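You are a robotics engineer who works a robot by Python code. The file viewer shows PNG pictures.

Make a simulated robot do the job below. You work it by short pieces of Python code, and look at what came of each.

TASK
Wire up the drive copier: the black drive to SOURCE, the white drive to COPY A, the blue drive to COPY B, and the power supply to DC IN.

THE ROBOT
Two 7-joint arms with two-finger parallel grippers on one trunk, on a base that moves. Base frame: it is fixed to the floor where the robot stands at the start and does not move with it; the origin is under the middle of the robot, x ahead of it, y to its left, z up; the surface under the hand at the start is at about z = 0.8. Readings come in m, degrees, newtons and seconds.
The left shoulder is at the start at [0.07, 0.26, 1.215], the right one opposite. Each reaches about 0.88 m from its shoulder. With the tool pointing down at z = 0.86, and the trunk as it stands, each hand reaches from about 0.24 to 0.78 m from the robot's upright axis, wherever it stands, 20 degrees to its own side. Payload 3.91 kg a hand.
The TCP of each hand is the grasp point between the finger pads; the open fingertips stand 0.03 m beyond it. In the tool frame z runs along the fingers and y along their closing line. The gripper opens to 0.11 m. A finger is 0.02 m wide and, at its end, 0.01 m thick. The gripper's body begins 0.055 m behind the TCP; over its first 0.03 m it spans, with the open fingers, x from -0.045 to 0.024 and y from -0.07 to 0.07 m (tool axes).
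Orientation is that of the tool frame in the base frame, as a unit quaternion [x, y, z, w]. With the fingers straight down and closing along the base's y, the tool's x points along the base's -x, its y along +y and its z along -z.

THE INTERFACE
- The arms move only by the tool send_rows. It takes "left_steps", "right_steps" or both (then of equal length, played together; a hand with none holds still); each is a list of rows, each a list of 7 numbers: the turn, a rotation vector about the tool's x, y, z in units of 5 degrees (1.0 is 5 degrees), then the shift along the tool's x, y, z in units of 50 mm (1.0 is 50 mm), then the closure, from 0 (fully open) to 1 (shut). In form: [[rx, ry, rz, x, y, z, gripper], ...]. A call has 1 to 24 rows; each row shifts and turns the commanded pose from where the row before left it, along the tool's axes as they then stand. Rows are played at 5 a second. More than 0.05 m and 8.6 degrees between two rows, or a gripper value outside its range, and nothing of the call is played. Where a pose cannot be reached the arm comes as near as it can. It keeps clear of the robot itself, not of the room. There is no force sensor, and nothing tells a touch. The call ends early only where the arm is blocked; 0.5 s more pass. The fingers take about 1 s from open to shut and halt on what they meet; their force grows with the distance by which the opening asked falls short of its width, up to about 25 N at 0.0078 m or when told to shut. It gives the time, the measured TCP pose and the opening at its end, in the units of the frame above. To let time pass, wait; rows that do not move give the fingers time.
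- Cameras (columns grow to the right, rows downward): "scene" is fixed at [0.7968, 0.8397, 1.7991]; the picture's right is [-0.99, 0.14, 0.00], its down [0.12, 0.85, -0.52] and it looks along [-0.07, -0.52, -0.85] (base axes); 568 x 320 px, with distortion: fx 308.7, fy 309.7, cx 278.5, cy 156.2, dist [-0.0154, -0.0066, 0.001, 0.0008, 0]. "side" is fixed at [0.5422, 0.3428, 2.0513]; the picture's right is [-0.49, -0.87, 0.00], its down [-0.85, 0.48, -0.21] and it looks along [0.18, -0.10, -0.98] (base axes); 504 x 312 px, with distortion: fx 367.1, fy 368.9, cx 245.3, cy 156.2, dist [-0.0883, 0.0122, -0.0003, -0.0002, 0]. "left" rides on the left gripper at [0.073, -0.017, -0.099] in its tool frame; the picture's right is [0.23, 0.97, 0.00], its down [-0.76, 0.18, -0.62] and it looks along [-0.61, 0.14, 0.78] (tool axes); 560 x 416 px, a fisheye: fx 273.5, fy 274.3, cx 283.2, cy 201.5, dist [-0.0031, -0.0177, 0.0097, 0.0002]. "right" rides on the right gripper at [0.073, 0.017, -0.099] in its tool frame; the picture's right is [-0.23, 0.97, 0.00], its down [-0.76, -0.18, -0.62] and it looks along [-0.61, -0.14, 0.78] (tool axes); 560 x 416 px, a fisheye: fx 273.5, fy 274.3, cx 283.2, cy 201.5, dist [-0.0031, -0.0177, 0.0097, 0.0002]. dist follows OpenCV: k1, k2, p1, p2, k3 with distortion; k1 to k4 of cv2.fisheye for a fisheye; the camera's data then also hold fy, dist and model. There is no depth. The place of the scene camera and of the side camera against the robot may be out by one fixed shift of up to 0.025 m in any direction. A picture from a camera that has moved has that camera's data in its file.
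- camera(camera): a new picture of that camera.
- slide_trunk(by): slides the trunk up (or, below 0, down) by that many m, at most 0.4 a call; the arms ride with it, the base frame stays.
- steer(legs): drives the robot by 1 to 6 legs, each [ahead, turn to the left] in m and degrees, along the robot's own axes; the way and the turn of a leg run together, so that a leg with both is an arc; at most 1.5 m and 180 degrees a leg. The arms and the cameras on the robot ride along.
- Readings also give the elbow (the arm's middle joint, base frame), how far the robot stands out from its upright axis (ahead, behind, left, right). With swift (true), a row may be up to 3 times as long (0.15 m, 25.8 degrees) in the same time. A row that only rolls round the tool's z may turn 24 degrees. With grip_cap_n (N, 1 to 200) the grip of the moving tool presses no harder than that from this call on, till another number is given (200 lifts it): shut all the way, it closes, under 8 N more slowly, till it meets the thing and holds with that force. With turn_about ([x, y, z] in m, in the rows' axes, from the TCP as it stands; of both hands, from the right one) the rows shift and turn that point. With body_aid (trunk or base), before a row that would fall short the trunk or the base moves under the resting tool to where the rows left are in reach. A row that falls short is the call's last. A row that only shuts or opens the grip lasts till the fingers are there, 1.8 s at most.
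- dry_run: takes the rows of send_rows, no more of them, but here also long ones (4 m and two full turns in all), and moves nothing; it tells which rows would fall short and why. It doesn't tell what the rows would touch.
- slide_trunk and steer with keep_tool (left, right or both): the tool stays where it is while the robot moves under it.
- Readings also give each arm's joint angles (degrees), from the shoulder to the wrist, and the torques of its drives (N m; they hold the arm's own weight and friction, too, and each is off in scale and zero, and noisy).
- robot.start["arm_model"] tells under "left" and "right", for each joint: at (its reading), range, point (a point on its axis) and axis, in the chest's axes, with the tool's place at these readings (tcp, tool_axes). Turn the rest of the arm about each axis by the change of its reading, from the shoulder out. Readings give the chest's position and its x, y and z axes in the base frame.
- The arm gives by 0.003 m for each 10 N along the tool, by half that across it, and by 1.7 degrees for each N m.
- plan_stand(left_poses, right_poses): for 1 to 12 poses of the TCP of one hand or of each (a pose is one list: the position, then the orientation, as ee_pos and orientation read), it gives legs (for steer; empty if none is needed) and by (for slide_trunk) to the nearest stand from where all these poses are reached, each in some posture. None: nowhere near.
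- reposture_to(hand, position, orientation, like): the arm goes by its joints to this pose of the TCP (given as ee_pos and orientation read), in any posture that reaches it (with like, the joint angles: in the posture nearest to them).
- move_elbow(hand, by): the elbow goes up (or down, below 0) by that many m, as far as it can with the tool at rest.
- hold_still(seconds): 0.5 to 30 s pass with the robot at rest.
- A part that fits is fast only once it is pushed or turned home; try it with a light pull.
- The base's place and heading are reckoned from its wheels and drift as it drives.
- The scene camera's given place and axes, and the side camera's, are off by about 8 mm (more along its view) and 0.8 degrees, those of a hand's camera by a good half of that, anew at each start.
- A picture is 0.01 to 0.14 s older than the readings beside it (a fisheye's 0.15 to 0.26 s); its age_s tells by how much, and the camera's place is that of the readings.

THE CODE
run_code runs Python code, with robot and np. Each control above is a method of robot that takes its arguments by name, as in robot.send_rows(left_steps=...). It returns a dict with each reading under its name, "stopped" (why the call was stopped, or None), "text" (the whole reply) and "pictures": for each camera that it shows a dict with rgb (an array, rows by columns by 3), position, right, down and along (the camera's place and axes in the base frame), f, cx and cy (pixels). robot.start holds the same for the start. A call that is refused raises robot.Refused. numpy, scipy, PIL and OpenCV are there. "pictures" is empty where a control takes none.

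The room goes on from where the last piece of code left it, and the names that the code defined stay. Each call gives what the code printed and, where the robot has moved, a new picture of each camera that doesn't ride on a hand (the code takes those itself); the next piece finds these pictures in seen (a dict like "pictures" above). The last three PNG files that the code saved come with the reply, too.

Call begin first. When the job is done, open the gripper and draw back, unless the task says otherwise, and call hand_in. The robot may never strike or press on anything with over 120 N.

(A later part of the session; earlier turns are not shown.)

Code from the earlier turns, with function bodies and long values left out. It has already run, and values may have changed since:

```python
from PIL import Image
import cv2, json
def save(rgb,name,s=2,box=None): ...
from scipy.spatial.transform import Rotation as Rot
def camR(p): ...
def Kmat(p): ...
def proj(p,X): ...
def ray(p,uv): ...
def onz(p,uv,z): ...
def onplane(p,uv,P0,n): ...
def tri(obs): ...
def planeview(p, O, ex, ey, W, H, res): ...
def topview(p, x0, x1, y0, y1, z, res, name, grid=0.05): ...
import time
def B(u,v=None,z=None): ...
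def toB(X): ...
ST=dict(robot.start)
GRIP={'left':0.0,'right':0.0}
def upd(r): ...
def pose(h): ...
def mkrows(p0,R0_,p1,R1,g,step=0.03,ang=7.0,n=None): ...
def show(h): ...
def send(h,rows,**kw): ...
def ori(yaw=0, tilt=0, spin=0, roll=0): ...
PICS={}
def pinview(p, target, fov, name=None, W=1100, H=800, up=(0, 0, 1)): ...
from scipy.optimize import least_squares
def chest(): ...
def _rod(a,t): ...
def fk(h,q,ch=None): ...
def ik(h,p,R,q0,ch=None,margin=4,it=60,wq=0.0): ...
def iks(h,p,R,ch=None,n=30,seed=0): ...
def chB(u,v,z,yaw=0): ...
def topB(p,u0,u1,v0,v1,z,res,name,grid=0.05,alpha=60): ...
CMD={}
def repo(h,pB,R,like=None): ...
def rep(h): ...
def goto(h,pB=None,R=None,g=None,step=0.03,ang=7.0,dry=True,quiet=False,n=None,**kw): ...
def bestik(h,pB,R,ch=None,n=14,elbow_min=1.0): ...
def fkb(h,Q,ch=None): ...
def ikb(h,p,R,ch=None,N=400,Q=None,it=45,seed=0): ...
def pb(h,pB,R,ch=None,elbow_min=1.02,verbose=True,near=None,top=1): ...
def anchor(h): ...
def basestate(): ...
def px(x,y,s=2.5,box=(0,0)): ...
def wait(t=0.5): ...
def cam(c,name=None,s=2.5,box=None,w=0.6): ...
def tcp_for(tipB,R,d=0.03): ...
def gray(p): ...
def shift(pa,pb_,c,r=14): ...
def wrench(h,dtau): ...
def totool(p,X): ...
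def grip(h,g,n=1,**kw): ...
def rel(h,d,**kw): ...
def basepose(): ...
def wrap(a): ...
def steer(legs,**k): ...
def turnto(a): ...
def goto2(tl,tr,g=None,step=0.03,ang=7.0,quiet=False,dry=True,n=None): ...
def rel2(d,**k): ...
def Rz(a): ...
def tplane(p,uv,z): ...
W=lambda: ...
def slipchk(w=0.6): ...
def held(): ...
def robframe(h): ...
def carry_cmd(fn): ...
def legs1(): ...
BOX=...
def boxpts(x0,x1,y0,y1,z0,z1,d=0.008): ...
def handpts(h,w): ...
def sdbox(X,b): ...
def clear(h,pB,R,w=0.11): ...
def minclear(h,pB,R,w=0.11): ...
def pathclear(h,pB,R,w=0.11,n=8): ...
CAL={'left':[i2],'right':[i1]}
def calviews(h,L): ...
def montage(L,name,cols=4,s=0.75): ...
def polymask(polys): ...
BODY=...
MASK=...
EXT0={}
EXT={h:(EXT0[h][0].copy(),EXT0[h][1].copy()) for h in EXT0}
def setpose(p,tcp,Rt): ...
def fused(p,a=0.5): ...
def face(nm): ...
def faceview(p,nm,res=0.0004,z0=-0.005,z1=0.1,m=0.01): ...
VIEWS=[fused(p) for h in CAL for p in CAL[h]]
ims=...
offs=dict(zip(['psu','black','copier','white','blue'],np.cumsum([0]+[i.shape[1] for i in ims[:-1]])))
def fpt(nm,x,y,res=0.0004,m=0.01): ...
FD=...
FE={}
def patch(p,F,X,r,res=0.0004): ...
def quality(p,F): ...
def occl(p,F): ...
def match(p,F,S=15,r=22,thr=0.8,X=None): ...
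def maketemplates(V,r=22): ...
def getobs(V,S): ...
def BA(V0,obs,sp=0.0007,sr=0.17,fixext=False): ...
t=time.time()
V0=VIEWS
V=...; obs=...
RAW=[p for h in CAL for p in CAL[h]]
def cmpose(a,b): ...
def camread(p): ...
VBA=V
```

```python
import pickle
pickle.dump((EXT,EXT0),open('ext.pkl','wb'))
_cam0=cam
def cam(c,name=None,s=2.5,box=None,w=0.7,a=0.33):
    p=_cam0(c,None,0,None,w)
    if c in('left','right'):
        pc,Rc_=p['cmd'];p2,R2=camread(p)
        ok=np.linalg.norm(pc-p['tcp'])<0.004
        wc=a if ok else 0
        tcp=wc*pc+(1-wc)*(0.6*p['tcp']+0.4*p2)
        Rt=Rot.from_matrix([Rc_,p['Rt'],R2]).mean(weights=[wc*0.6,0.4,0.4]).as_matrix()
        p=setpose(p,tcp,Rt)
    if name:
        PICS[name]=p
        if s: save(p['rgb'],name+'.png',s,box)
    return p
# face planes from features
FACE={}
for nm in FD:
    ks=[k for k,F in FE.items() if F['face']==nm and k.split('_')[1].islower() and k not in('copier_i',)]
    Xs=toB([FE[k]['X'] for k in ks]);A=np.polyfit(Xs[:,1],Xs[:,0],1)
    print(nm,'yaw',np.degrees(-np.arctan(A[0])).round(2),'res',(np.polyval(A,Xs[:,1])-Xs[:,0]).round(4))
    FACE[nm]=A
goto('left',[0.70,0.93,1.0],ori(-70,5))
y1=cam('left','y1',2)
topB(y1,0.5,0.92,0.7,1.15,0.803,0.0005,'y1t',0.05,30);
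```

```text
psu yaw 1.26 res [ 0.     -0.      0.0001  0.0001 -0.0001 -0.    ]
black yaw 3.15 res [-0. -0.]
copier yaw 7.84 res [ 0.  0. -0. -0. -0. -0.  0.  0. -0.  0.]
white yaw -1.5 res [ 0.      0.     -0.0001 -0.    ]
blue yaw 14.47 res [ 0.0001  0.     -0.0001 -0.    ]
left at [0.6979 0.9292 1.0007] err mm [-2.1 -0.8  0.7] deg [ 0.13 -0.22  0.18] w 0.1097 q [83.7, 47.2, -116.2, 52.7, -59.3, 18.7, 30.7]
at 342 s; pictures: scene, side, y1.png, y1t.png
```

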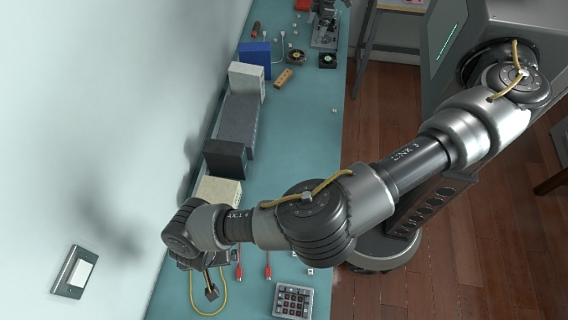

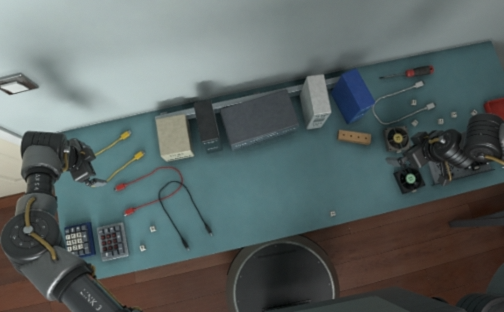

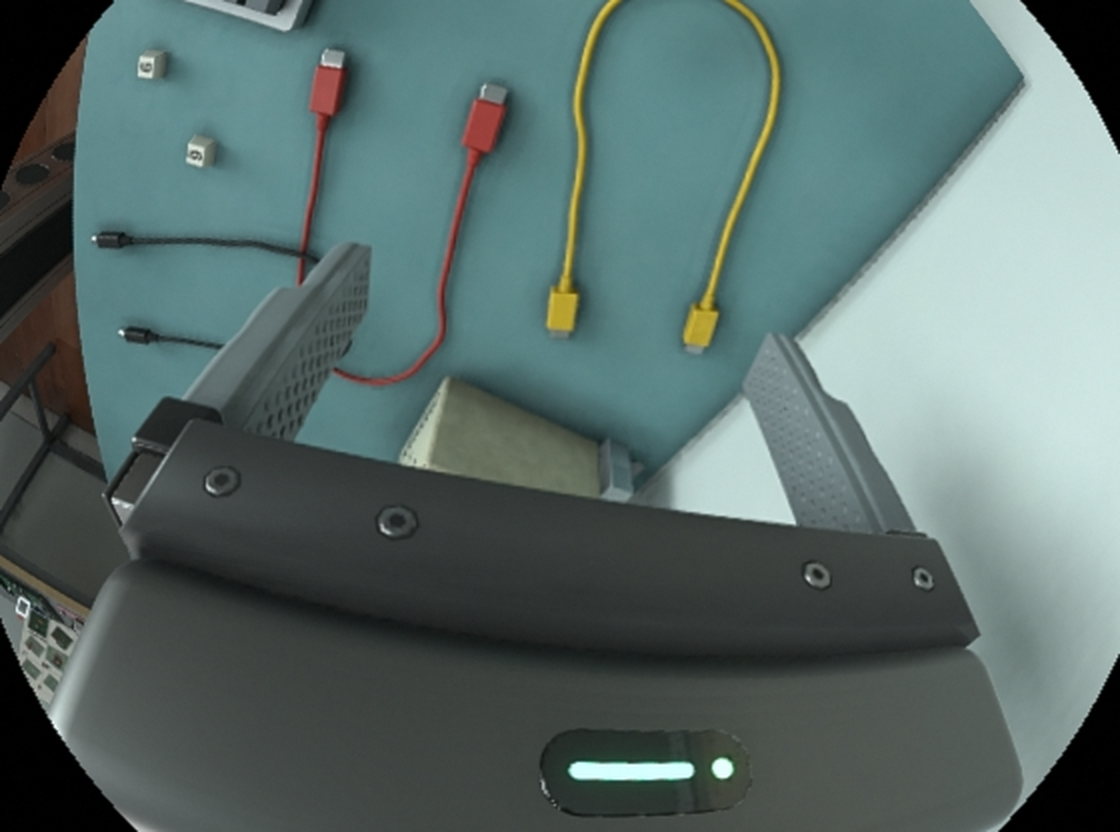

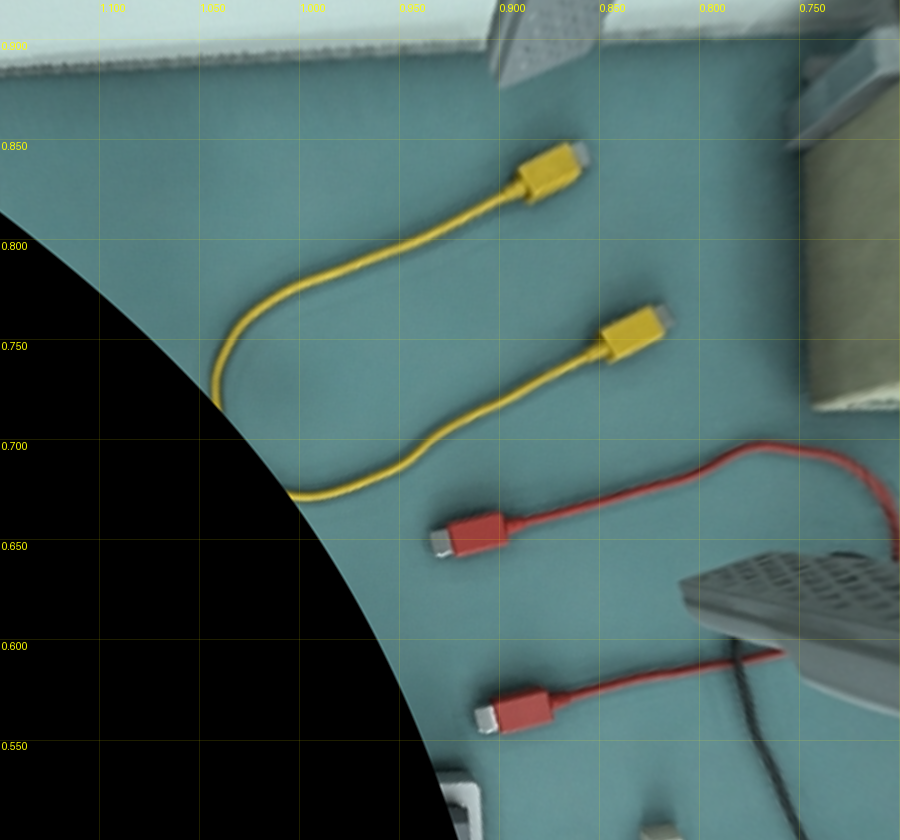

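```python
WALL=0.885
Ry=ori(-156,0)
print(pb('left',[0.70,1.035,0.83],Ry,near=np.array(ST['left_joint angles'])))
print(robot.dry_run(left_steps=mkrows(*CMD['left'],B(0.70,1.035,0.828),Ry,0,n=16))['text'])
print(clear('left',[0.70,1.035,0.83],Ry,0.03))
```

```text
left [0.7   1.035 0.83 ] NONE
None
left hand would fall short: row 9, 10, 11, 12, 13, 14, 15, 16 (row 9: joint 3 at its end (1 is at the shoulder); short by 0.007 m and 3.0 degrees; the last pose is in reach with the trunk moved by -0.15 m; with body_aid the robot looks for a place from which the rows are in reach)
{'finger': (-0.0, 'table'), 'body': (0.071, 'keypad'), 'cam': (0.0904, 'wall')}
at 342 s; pictures: scene, side
```

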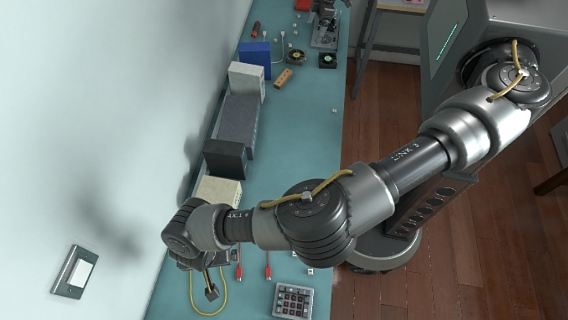

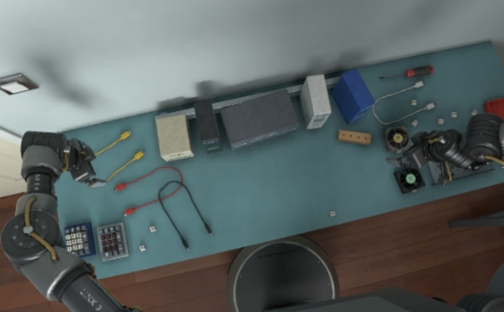

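```python
def trunk(by):
    r=upd(robot.slide_trunk(by=by))
    if r['stopped']: print(r['text']);raise RuntimeError('trunk')
    for h in CMD: CMD[h]=(CMD[h][0]+[0,0,by],CMD[h][1]);rep(h)
goto('right',[0.56,0.02,1.19],ori(35,5))
goto('left',[0.66,0.95,1.12],ori(-110,0))
trunk(-0.13)
goto('left',[0.70,1.035,0.90],Ry,g=0.7)
y2=cam('left','y2',2)
topB(y2,0.6,0.8,0.92,1.12,0.802,0.00025,'y2t',0.02,30);
```

```text
right at [0.5603 0.0201 1.1901] err mm [0.3 0.1 0.1] deg [-0.04 -0.14 -0.33] w 0.1096 q [118.1, 58.8, -116.7, 127.6, -75.3, 6.9, 122.6]
left at [0.6581 0.9477 1.1194] err mm [-1.9 -2.3 -0.6] deg [-0.01 -0.32  0.09] w 0.1097 q [105.7, 56.3, -124.2, 73.2, -71.9, 14.2, -3.6]
left at [0.659  0.9483 0.9908] err mm [-1.  -1.7  0.8] deg [-0.   -0.16  0.35] w 0.1097 q [106.3, 55.8, -125.4, 73.0, -71.4, 14.9, -3.2]
right at [0.559  0.0196 1.061 ] err mm [-1.  -0.4  1. ] deg [ 0.01 -0.24 -0.33] w 0.1096 q [118.9, 58.6, -117.5, 127.7, -74.9, 7.2, 122.8]
left at [0.6993 1.0329 0.8997] err mm [-0.7 -2.1 -0.3] deg [-0.15  0.07  0.17] w 0.0329 q [85.0, 38.8, -142.3, 24.6, -54.5, 46.1, -63.1]
at 350 s; pictures: scene, side, y2.png, y2t.png
```

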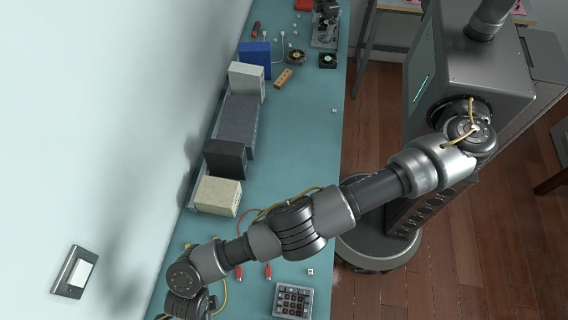

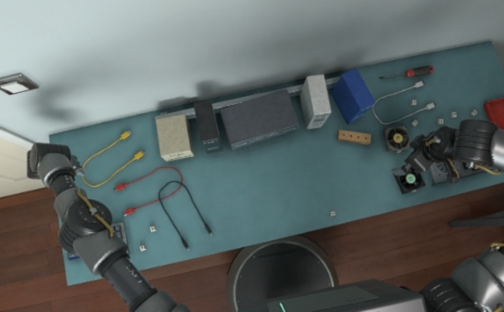

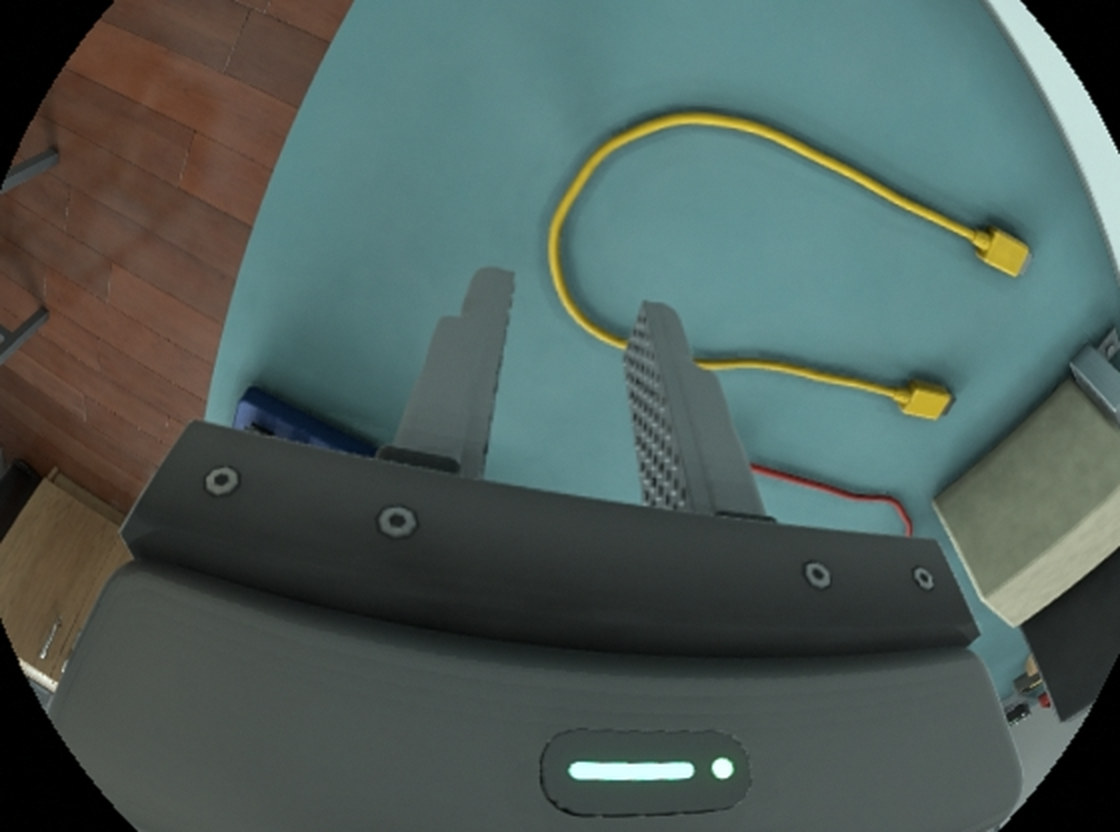

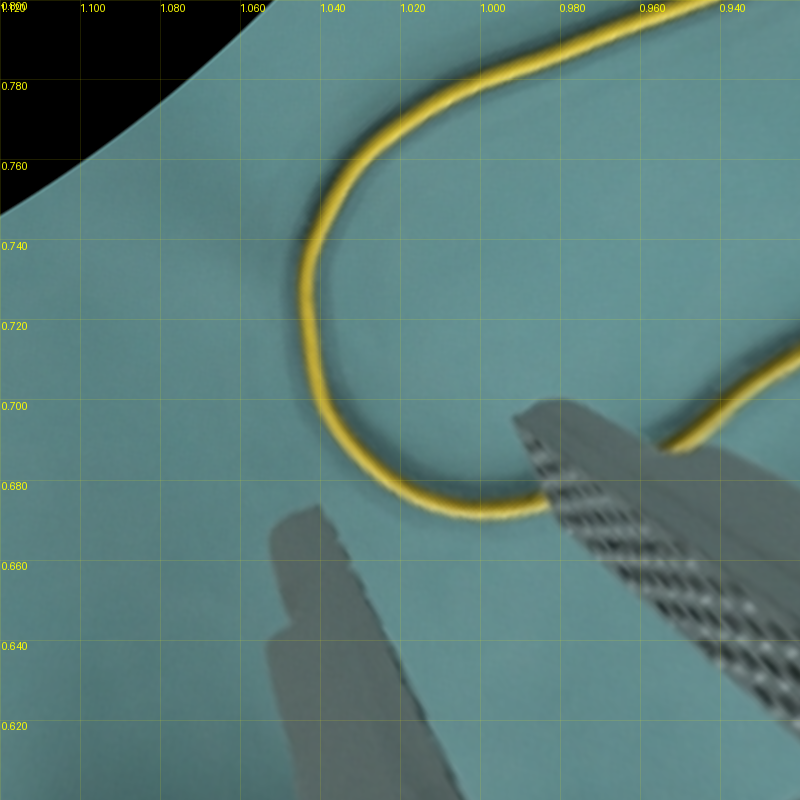

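```python
def touchdown(h,zmin,step=0.0005,thr=3.0,verbose=True):
    rel(h,[0,0,-step],quiet=True)
    T=[np.array(ST[h+'_joint torques'])]
    while CMD[h][0][2]>zmin:
        rel(h,[0,0,-step],quiet=True,dry=False)
        t=np.array(ST[h+'_joint torques']);F=wrench(h,t-np.mean(T,0))
        if verbose: print('%.4f %.4f'%(CMD[h][0][2],pose(h)[0][2]),F.round(1))
        if F[2]<-thr: return True
        if len(T)<3 and F[2]>-1: T.append(t)
    return False
goto('left',[0.699,1.038,0.836],Ry,step=0.015)
print(touchdown('left',0.826,0.001))
```

```text
left at [0.6981 1.034  0.8487] err mm [-0.9 -4.  12.7] deg [-0.14 -0.29  0.17] w 0.0329 q [73.3, 34.3, -146.0, 10.9, -44.3, 55.5, -56.7]
time_s: 351.7
left_ee_pos: [0.9644, 0.7915, 0.8487]
left_orientation: [0.998, 0.066, 0.002, 0.002]
left_width: 0.0329
left_joint angles: [73.3, 34.3, -146.0, 10.9, -44.3, 55.5, -56.7]
left_joint torques: [21.4, 4.91, 0.17, -6.04, 0.04, -0.03, 0.2]
left_elbow: [0.7216, 0.6662, 1.151]
left hand out of reach, approached as far as the arm can: row 5 (row 5: joint 3 at its end (1 is at the shoulder); short by 0.013 m and 0.0 degrees)
right_ee_pos: [0.5415, -0.1408, 1.06]
right_orientation: [-0.157, 0.987, 0.005, 0.044]
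right_width: 0.1096
right_joint angles: [119.0, 58.6, -117.5, 127.7, -75.0, 7.4, 122.8]
right_joint torques: [16.3, -6.59, 6.3, -1.55, 0.01, -0.01, 0.16]
right_elbow: [0.3368, -0.2915, 1.3622]
left joints allow a turn about the tool's z of: [120.0, -230.0]
trunk travel left (down, up): [-0.779, 0.161]
robot x, y, heading: [0.2347, 0.3309, -16.1]
stands out: [0.654, 0.284, 0.717, 0.644]
chest position: [0.2364, 0.3301, 1.2674]
chest axes: [[0.9601, -0.2796, 0.0001], [0.2796, 0.9601, 0.0], [-0.0001, 0.0, 1.0]]
Traceback (most recent call last):
  File "code57", line 12, in <module>
    goto('left',[0.699,1.038,0.836],Ry,step=0.015)
    ~~~~^^^^^^^^^^^^^^^^^^^^^^^^^^^^^^^^^^^^^^^^^^
  File "code11", line 28, in goto
    print(r['text']);raise RuntimeError('stopped')
                     ^^^^^^^^^^^^^^^^^^^^^^^^^^^^^
RuntimeError: stopped
at 352 s; pictures: scene, side
```

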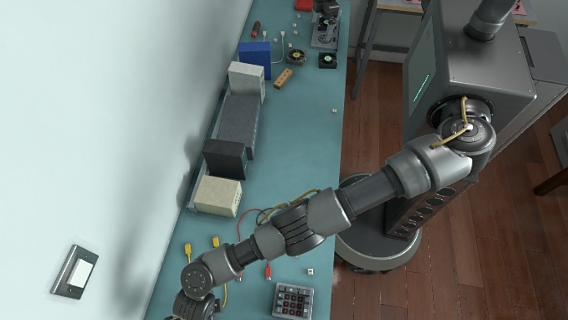

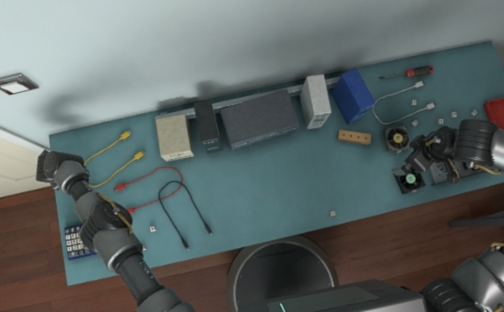

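```python
CMD['left']=pose('left')
rel('left',[0,0,0.11],quiet=True);rel('right',[0,0,0.05])
trunk(-0.07)
anchor('left')
goto('left',[0.699,1.038,0.86],Ry,step=0.015)
goto('left',[0.699,1.038,0.836],Ry,step=0.012)
print(touchdown('left',0.826,0.001))
```

```text
right at [0.5584 0.0218 1.1128] err mm [-1.6  1.8  2.8] deg [-0.15 -0.19 -0.33] w 0.1096 q [129.1, 57.3, -120.3, 127.7, -76.1, 15.1, 123.4]
left at [0.6965 1.0344 0.8902] err mm [-1.6  0.4  1.5] deg [0. 0. 0.] w 0.0329 q [92.1, 41.2, -135.1, 26.6, -68.1, 39.2, -73.5]
right at [0.559  0.0221 1.0419] err mm [-1.   2.1  1.9] deg [-0.15 -0.19 -0.33] w 0.1096 q [130.3, 56.8, -121.8, 127.6, -75.2, 15.4, 123.4]
left at [0.6961 1.0342 0.8909] err mm [-0.5 -0.2  0.7] deg [0. 0. 0.] w 0.0329 q [92.0, 41.2, -135.1, 26.5, -68.0, 39.2, -73.5]
left at [0.6993 1.0375 0.8595] err mm [ 0.3 -0.5 -0.5] deg [-0.18 -0.19  0.17] w 0.0329 q [87.1, 38.8, -140.5, 22.0, -60.9, 46.0, -69.2]
left at [0.6999 1.0369 0.8346] err mm [ 0.9 -1.1 -1.4] deg [-0.19  0.18  0.17] w 0.0329 q [83.6, 37.4, -144.0, 19.9, -55.2, 49.9, -64.6]
0.8340 0.8345 [ 0.3 -0.2 -0.5]
0.8330 0.8328 [ 0.  -0.2  0.1]
0.8320 0.8314 [-0.4  0.3 -0.2]
0.8310 0.8309 [-0.1  0.3 -1.1]
0.8300 0.8312 [ 0.3 -0.3 -1.2]
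0.8290 0.8311 [ 0.9 -0.2 -3.5]
True
at 361 s; pictures: scene, side
```

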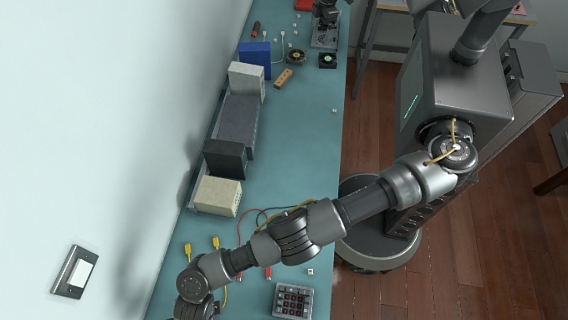

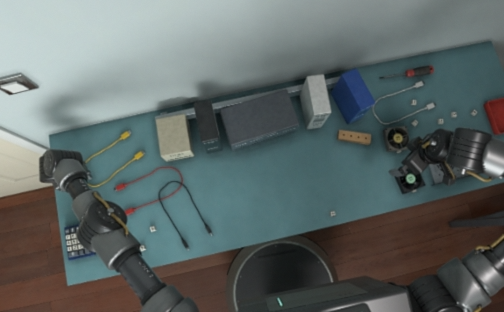

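```python
goto('left',[0.699,1.038,0.8312],quiet=True)
goto('left',g=0.9,n=3,quiet=True);grip('left',1.0,4);print(W())
goto('left',[0.703,1.025,0.89],step=0.01)
cam('left','y3',2);print(W())
```

```text
(0.0033, 0.1096)
left at [0.7029 1.0258 0.8887] err mm [-0.1  0.8 -1.3] deg [-0.15  0.07  0.17] w 0.0033 q [92.2, 39.8, -137.3, 26.7, -67.1, 41.0, -71.5]
(0.0033, 0.1096)
at 367 s; pictures: scene, side, y3.png
```

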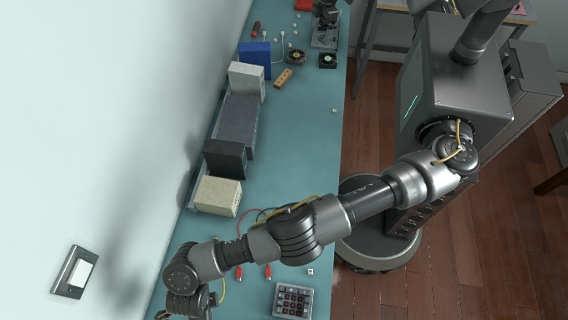

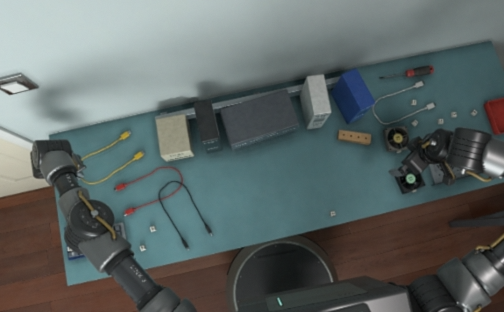

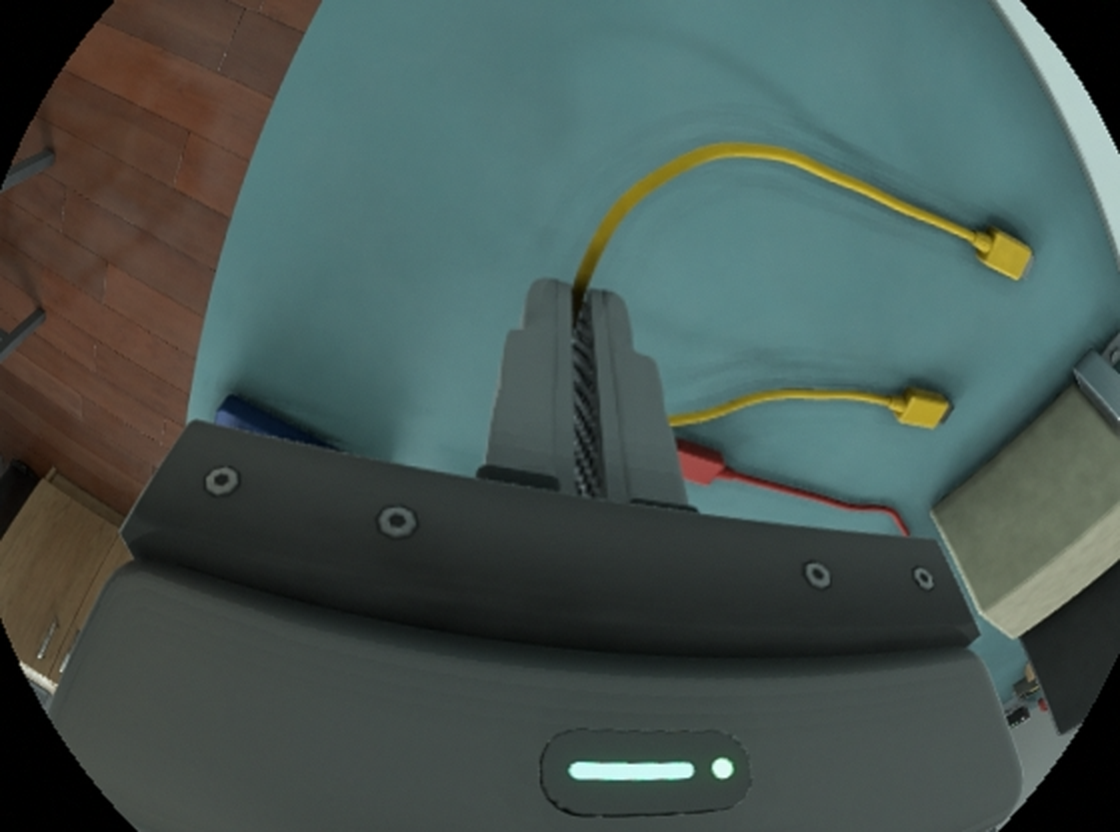

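```python
goto('left',[0.715,0.97,0.96],step=0.012);print(W())
goto('left',[0.72,0.94,0.97],step=0.012)
trunk(0.12);print(W())
cam('left','y4',2,w=1.5)
save(seen['scene']['rgb'],'s.png',1) if False else None
s_=cam('scene',w=0);save(s_['rgb'],'s.png',4,(120,140,340,320))
```

```text
left at [0.7155 0.971  0.96  ] err mm [0.5 1.  0. ] deg [-0.19  0.18  0.17] w 0.0033 q [103.0, 43.0, -125.2, 42.6, -79.0, 25.8, -67.1]
(0.0033, 0.1096)
left at [0.7198 0.9403 0.9705] err mm [-0.2  0.3  0.5] deg [-0.19  0.18  0.17] w 0.0033 q [105.3, 43.1, -124.5, 50.2, -78.7, 24.0, -60.2]
left at [0.7208 0.9414 1.0887] err mm [ 0.8  1.4 -1.3] deg [-0.19  0.18  0.17] w 0.0033 q [105.5, 43.2, -125.1, 50.7, -78.1, 24.2, -59.7]
right at [0.5588 0.0206 1.1615] err mm [-1.2  0.6  1.5] deg [-0.04 -0.14 -0.33] w 0.1096 q [129.6, 57.1, -121.4, 127.8, -75.4, 15.0, 123.4]
(0.0033, 0.1096)
at 375 s; pictures: scene, side, y4.png, s.png
```

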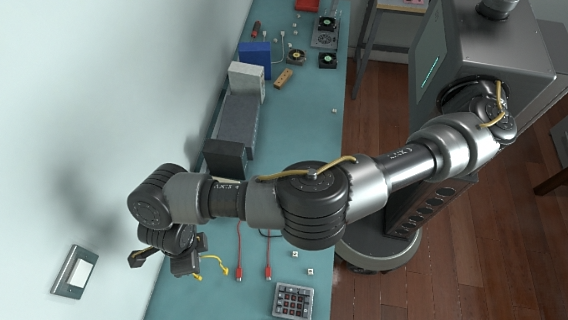

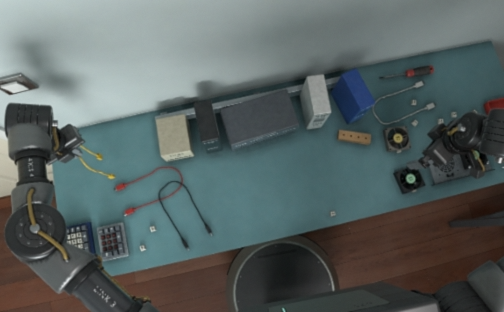

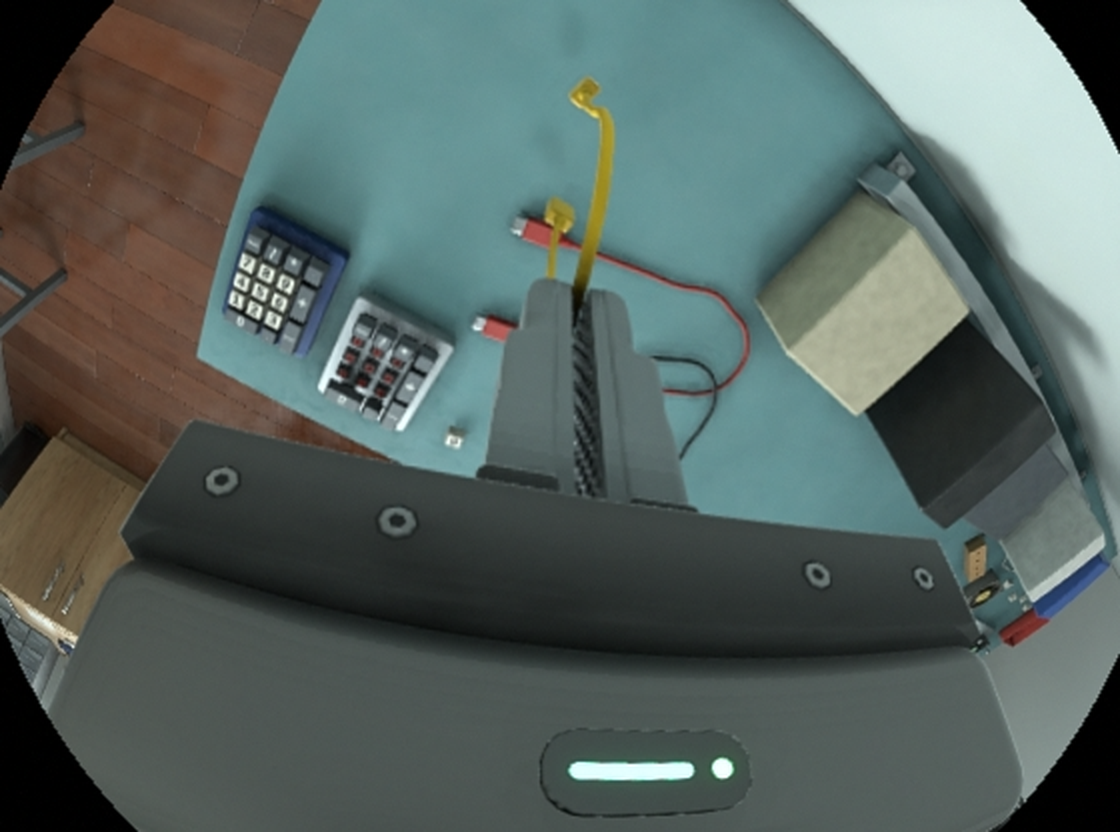

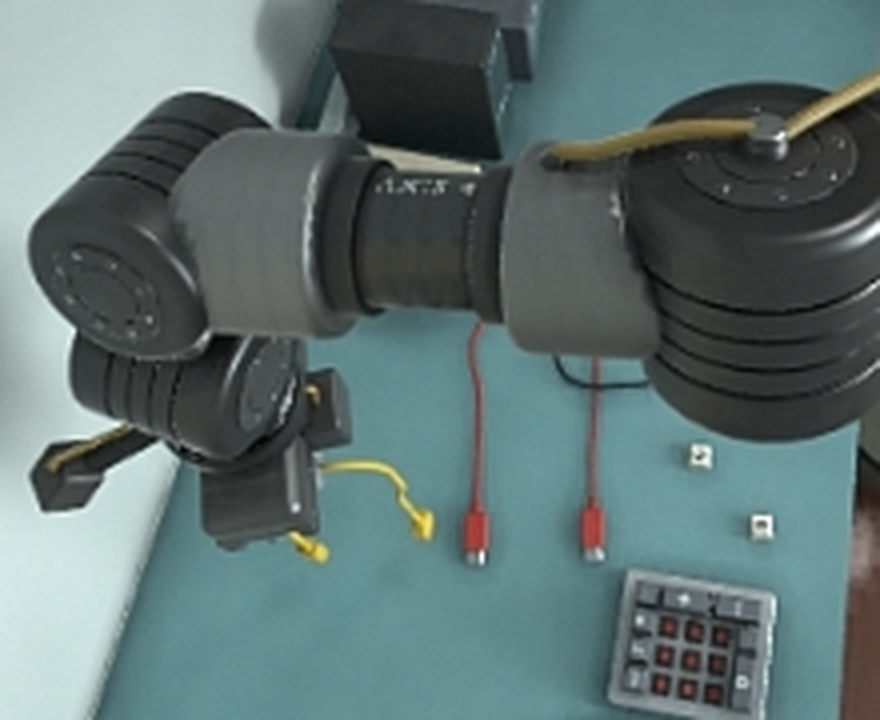

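```python
trunk(0.06)
goto('left',[0.60,0.88,1.13],ori(-120,0),step=0.02,ang=5)
goto('left',[0.63,0.53,1.10],ori(-90,0),step=0.02,ang=5);print(W())
goto('right',[0.58,0.16,0.97],ori(85,35))
r1=cam('right','r1',2,w=1.5);l1=cam('left','l1',2,w=0)
```

```text
left at [0.72   0.941  1.1481] err mm [-0.   1.  -1.9] deg [-0.19  0.18  0.17] w 0.0033 q [105.9, 43.2, -125.3, 50.7, -78.4, 24.4, -59.8]
right at [0.5593 0.0216 1.2207] err mm [-0.7  1.6  0.7] deg [-0.15 -0.19 -0.33] w 0.1096 q [130.3, 56.9, -121.6, 127.7, -75.5, 15.6, 123.4]
left at [0.598  0.8804 1.1295] err mm [-2.   0.4 -0.5] deg [ 0.3  -0.2   0.14] w 0.0033 q [114.6, 62.6, -123.4, 100.7, -76.9, 8.5, 5.7]
left at [0.6297 0.5297 1.0981] err mm [-0.3 -0.3 -1.9] deg [ 0.05  0.25 -0.07] w 0.0033 q [100.2, 19.3, -110.0, 104.5, -71.7, 5.4, 83.9]
(0.0033, 0.1096)
right at [0.5797 0.1616 0.971 ] err mm [-0.3  1.6  1. ] deg [-0.08  0.21  0.04] w 0.1096 q [81.2, 50.3, -121.8, 108.3, -24.7, 2.4, 55.8]
at 388 s; pictures: scene, side, r1.png, l1.png
```

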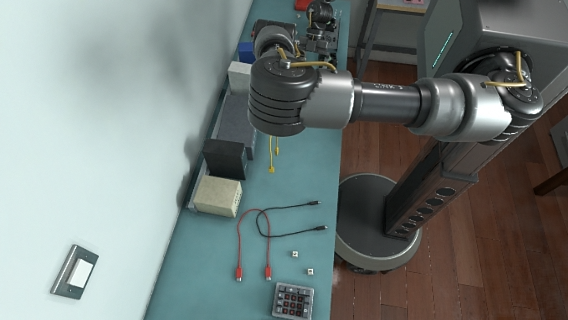

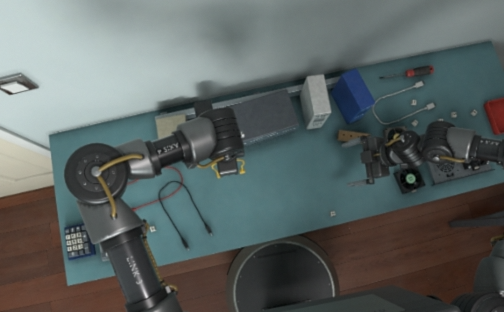

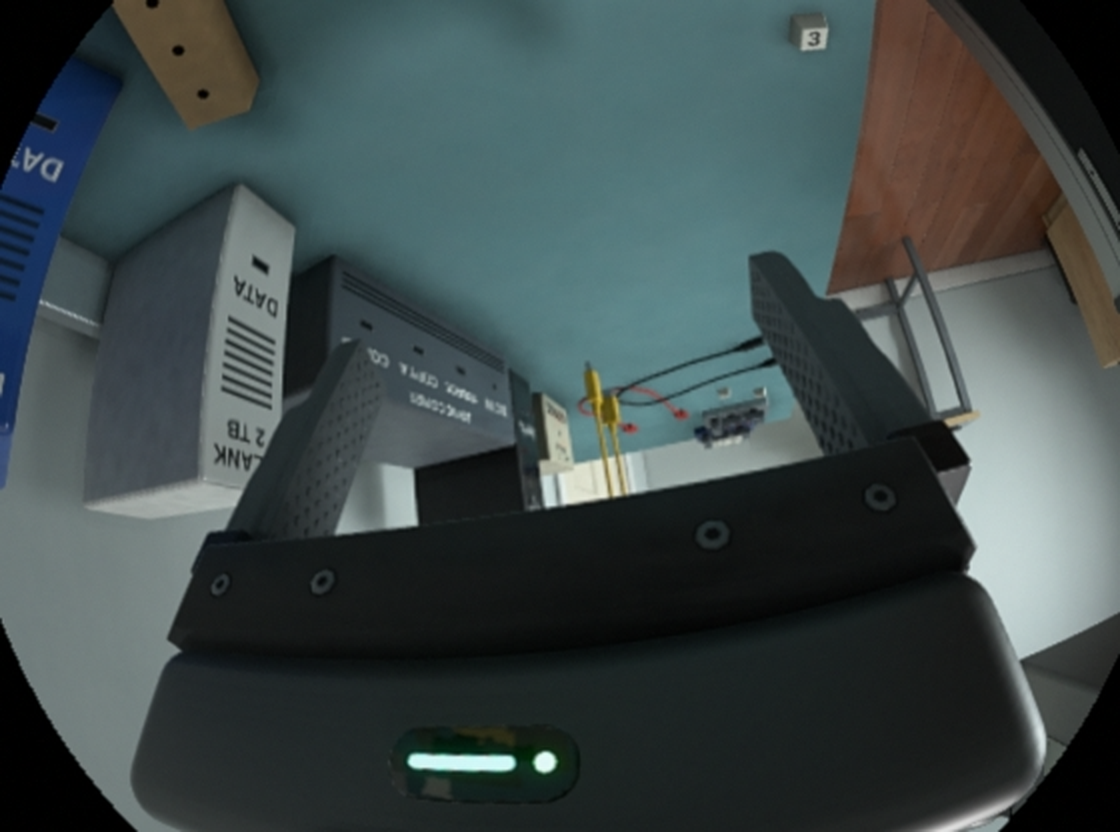

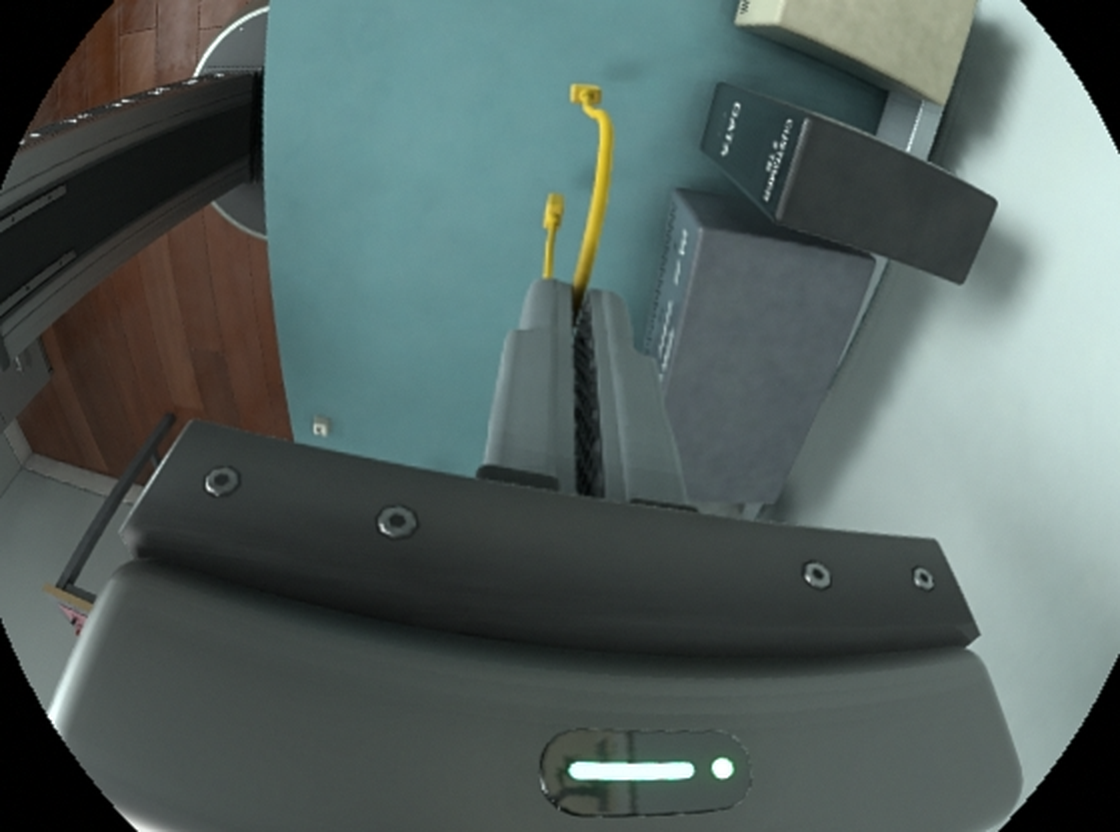

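```python
X,e=tri([(r1,px(587,362,2)),(l1,px(552,203,2))]);print(toB(X),e)
Lh=CMD['left'][0][2]-0.03-X[2];print('hang',Lh)
def path(h,pts,R=None,g=None,step=0.015,dry=True):
    rows=[];p0,R0_=CMD[h]
    if g is not None: GRIP[h]=g
    for q in pts:
        R1=R0_
        if isinstance(q,tuple): q,R1=q
        p1=B(q);rows+=mkrows(p0,R0_,p1,R1,GRIP[h],step,5);p0,R0_=p1,R1
    if dry:
        rr=[];a,Ra=CMD[h]
        for q in pts:
            R1=Ra
            if isinstance(q,tuple): q,R1=q
            rr+=mkrows(a,Ra,B(q),R1,GRIP[h],n=max(1,24//len(pts)));a,Ra=B(q),R1
        t=robot.dry_run(**{h+'_steps':rr[:24]})['text']
        if 'every row is in reach' not in t: print('DRY:',t);raise RuntimeError('unreachable')
    r=send(h,rows);CMD[h]=(p0,R0_);rep(h)
    if r['stopped'] or 'short' in r['text']: print(r['text']);raise RuntimeError('stopped')
def layarc(u0,v0,L,dirv=(-1,0),a1=88,extra=0.0,z1=0.836):
    return [[u0+dirv[0]*(L+extra)*np.sin(a),v0+dirv[1]*(L+extra)*np.sin(a),max(z1,0.83+L*np.cos(a))] for a in np.radians(np.linspace(0,a1,9))]
pts=layarc(0.665,0.505,Lh-0.004)
print(np.round(pts,3))
goto('left',[0.665,0.505,1.09],step=0.012)
path('left',pts[:7],step=0.012)
cam('left','l2',2);print(W())
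```

```text
[0.6288 0.4902 0.838 ] [array([ 0.7, -0.2]), array([0.9, 0.4])]
hang 0.23200981191668735
[[0.665 0.505 1.058]
 [0.621 0.505 1.054]
 [0.58  0.505 1.041]
 [0.541 0.505 1.021]
 [0.507 0.505 0.994]
 [0.478 0.505 0.961]
 [0.457 0.505 0.923]
 [0.443 0.505 0.881]
 [0.437 0.505 0.838]]
left at [0.6657 0.5041 1.087 ] err mm [ 0.7 -0.9 -3. ] deg [ 0.05  0.25 -0.23] w 0.0033 q [100.4, 13.2, -114.2, 93.3, -67.9, 9.1, 79.2]
left at [0.4564 0.506  0.9212] err mm [-0.3  1.  -1.5] deg [ 0.05  0.25 -0.07] w 0.0033 q [77.7, 10.9, -123.0, 119.1, -63.8, -27.1, 104.9]
(0.0033, 0.1096)
at 397 s; pictures: scene, side, l2.png
```

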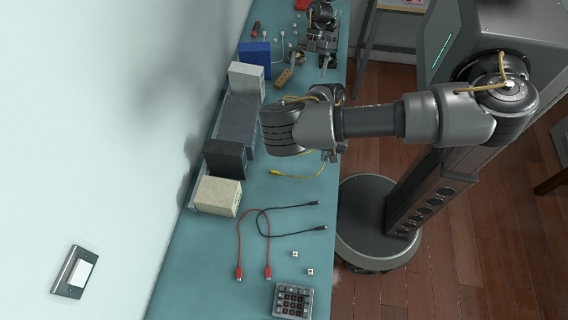

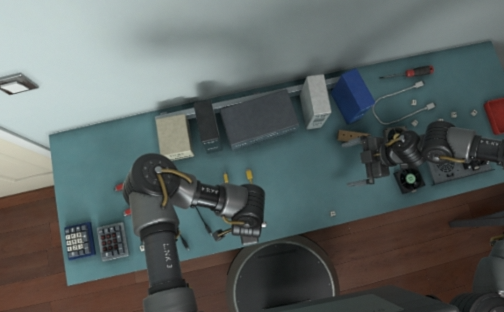

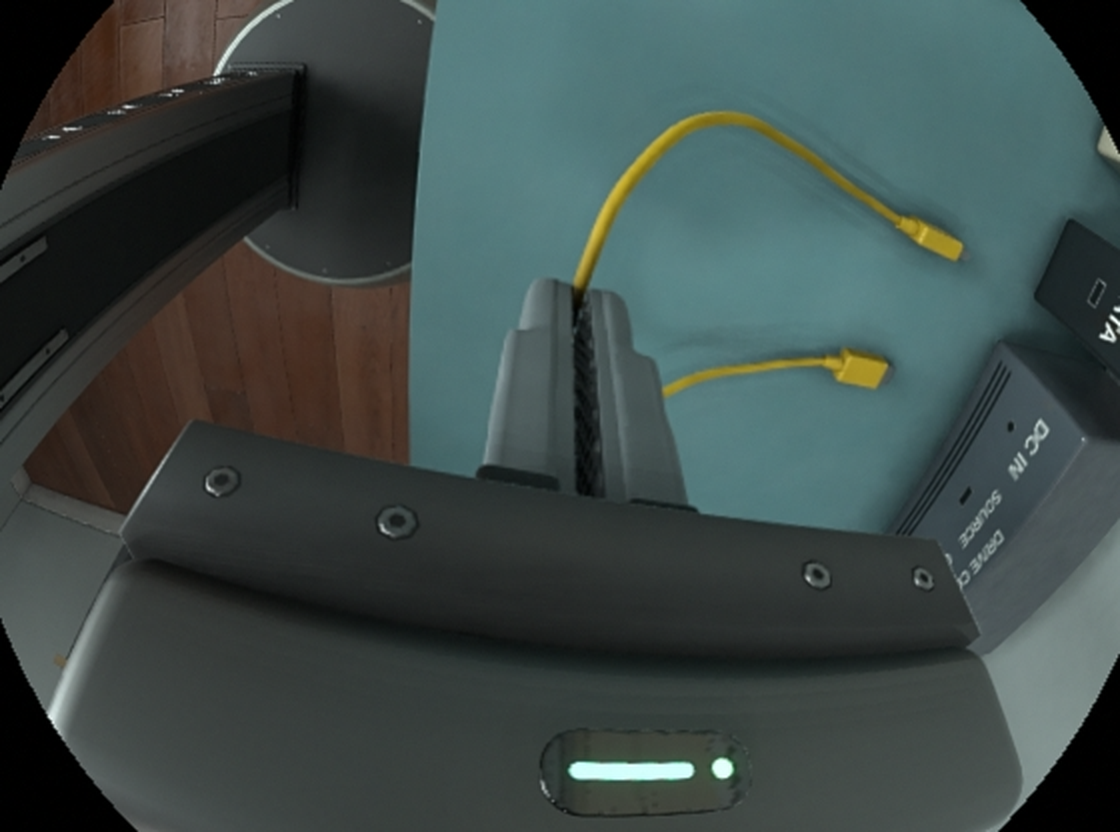

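```python
path('left',[pts[7],[0.437,0.505,0.834]],step=0.012)
goto('left',g=0.8,n=3,quiet=True)
rel('left',[0,0,0.06],quiet=True)
goto('left',[0.60,0.51,0.91],ori(-5,25),g=0.5)
l3=cam('left','l3',2)
topB(l3,0.5,0.74,0.38,0.64,0.806,0.00025,'l3t',0.02,30);
```

```text
left at [0.435  0.5059 0.8329] err mm [-2.   0.9 -1.1] deg [ 0.05  0.25 -0.07] w 0.0033 q [66.0, 11.0, -126.1, 107.0, -56.6, -33.7, 93.0]
left at [0.6003 0.5097 0.9078] err mm [ 0.3 -0.3 -2.2] deg [ 0.18 -0.03  0.03] w 0.0552 q [69.4, 19.4, -110.3, 105.5, -61.7, -50.1, 165.1]
at 405 s; pictures: scene, side, l3.png, l3t.png
```

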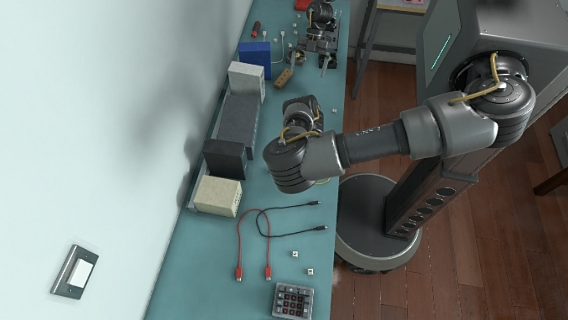

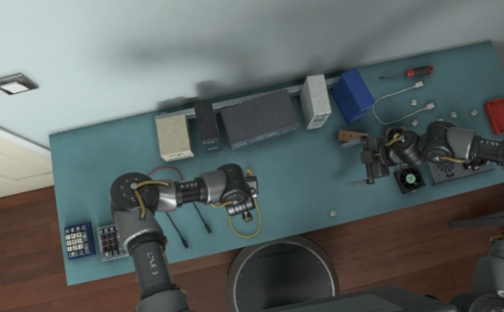

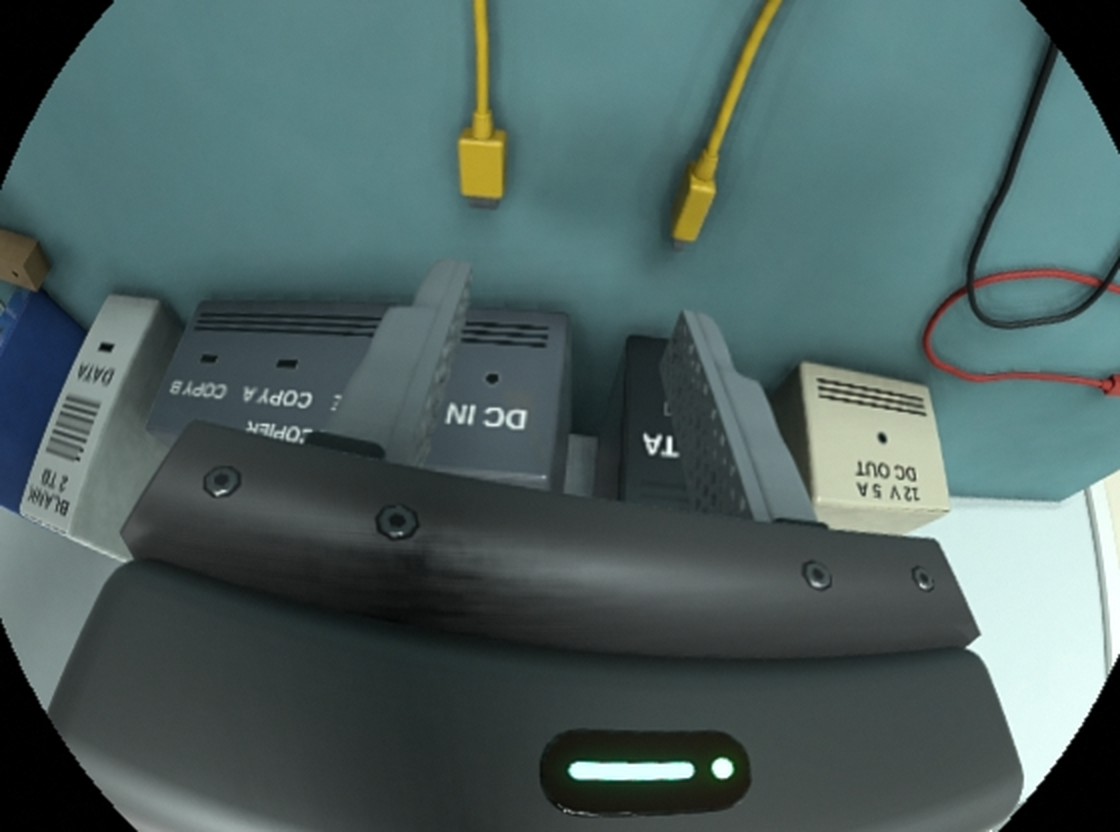

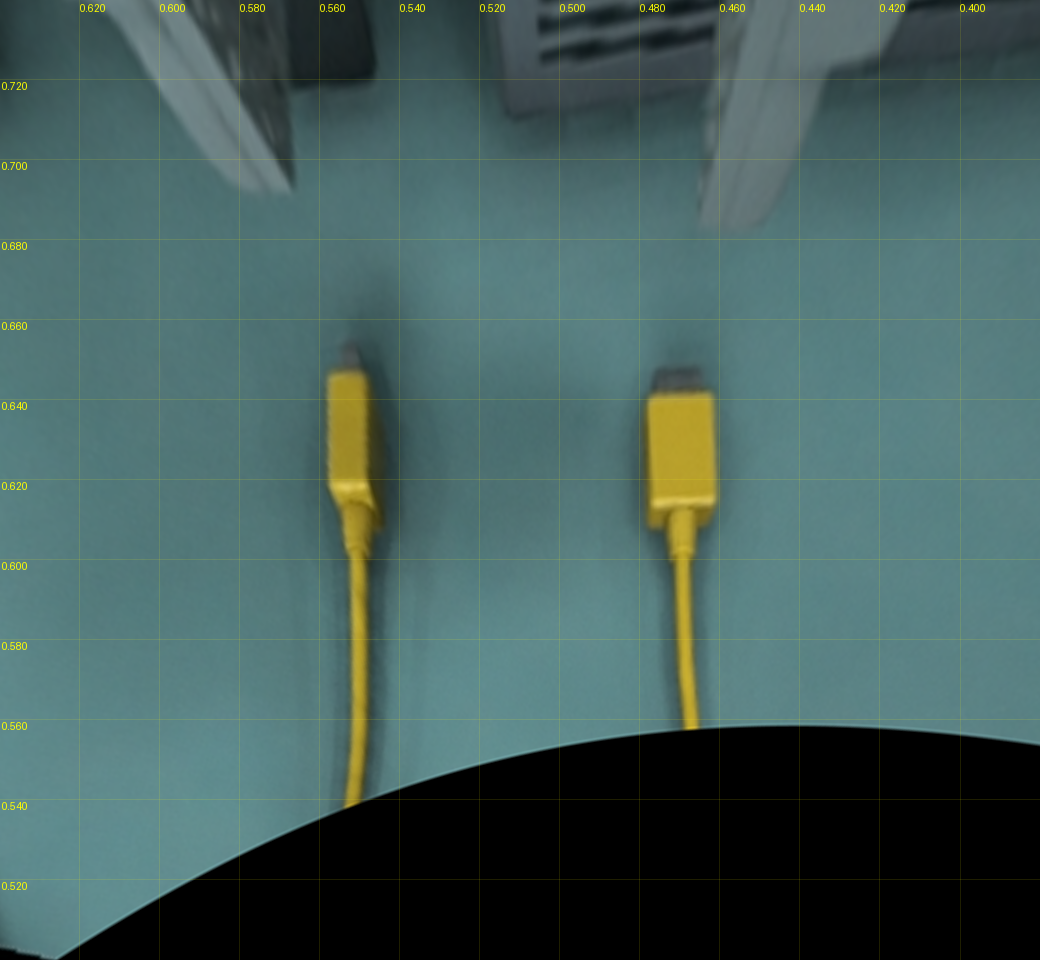

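```python
q=np.array(ST['left_joint angles'])
for pB,R in[([0.61,0.469,0.832],ori(0,25)),([0.695,0.431,0.872],ori(7.8,25)),([0.69,0.572,0.871],ori(3,25))]:
    pb('left',pB,R,near=q,top=2,elbow_min=0.95)
    print(robot.dry_run(left_steps=mkrows(*CMD['left'],B(pB),R,0,n=8))['text'])
PV=[l3]
for pB,R in[([0.615,0.48,0.86],ori(-10,15)),([0.625,0.50,0.86],ori(-60,25)),([0.63,0.50,0.86],ori(-100,25)),([0.63,0.53,0.87],ori(-90,0))]:
    print(pathclear('left',pB,R));goto('left',pB,R,g=0.0,quiet=True);PV.append(cam('left'))
def zoom(p,X,r=0.03,W=500,up=(0,0,1)):
    L=np.linalg.norm(X-p['position']);return pinview(p,X,2*np.degrees(np.arctan(r/L)),None,W,W,up)
Z=[zoom(p,B(0.625,0.469,0.805)) for p in PV[1:]]+[zoom(p,B(0.625,0.55,0.805)) for p in PV[1:]]
Image.fromarray(np.vstack([np.hstack([z['rgb'] for z in Z[:4]]),np.hstack([z['rgb'] for z in Z[4:]])])).save('z.png')
```

```text
left [0.61  0.469 0.832] 25 [  54.   15. -100.   87.  -52.  -56.  147.] [0.5  0.71 1.16]
left [0.61  0.469 0.832] 40 [ 29.  17. -63.  89. -38. -72. 100.] [0.39 0.73 1.06]
every row is in reach
left [0.695 0.431 0.872] 24 [ 57.   6. -89.  69. -60. -52. 146.] [0.52 0.65 1.18]
left [0.695 0.431 0.872] 28 [ 36.   5. -53.  74. -41. -75.  99.] [0.44 0.65 1.08]
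every row is in reach
left [0.69  0.572 0.871] 26 [  68.   24. -109.   86.  -46.  -40.  146.] [0.53 0.77 1.23]
left [0.69  0.572 0.871] 29 [ 42.  26. -63.  85. -55. -57. 115.] [0.45 0.79 1.13]
every row is in reach
0.0284
0.0225
left at [0.6246 0.5026 0.858 ] err mm [-0.4  2.6 -2. ] deg [ 0.07  0.07 -0.1 ] w 0.1099 q [71.7, 24.2, -123.3, 91.7, -23.2, -18.3, 87.3]
0.008
0.01
at 414 s; pictures: scene, side, z.png
```

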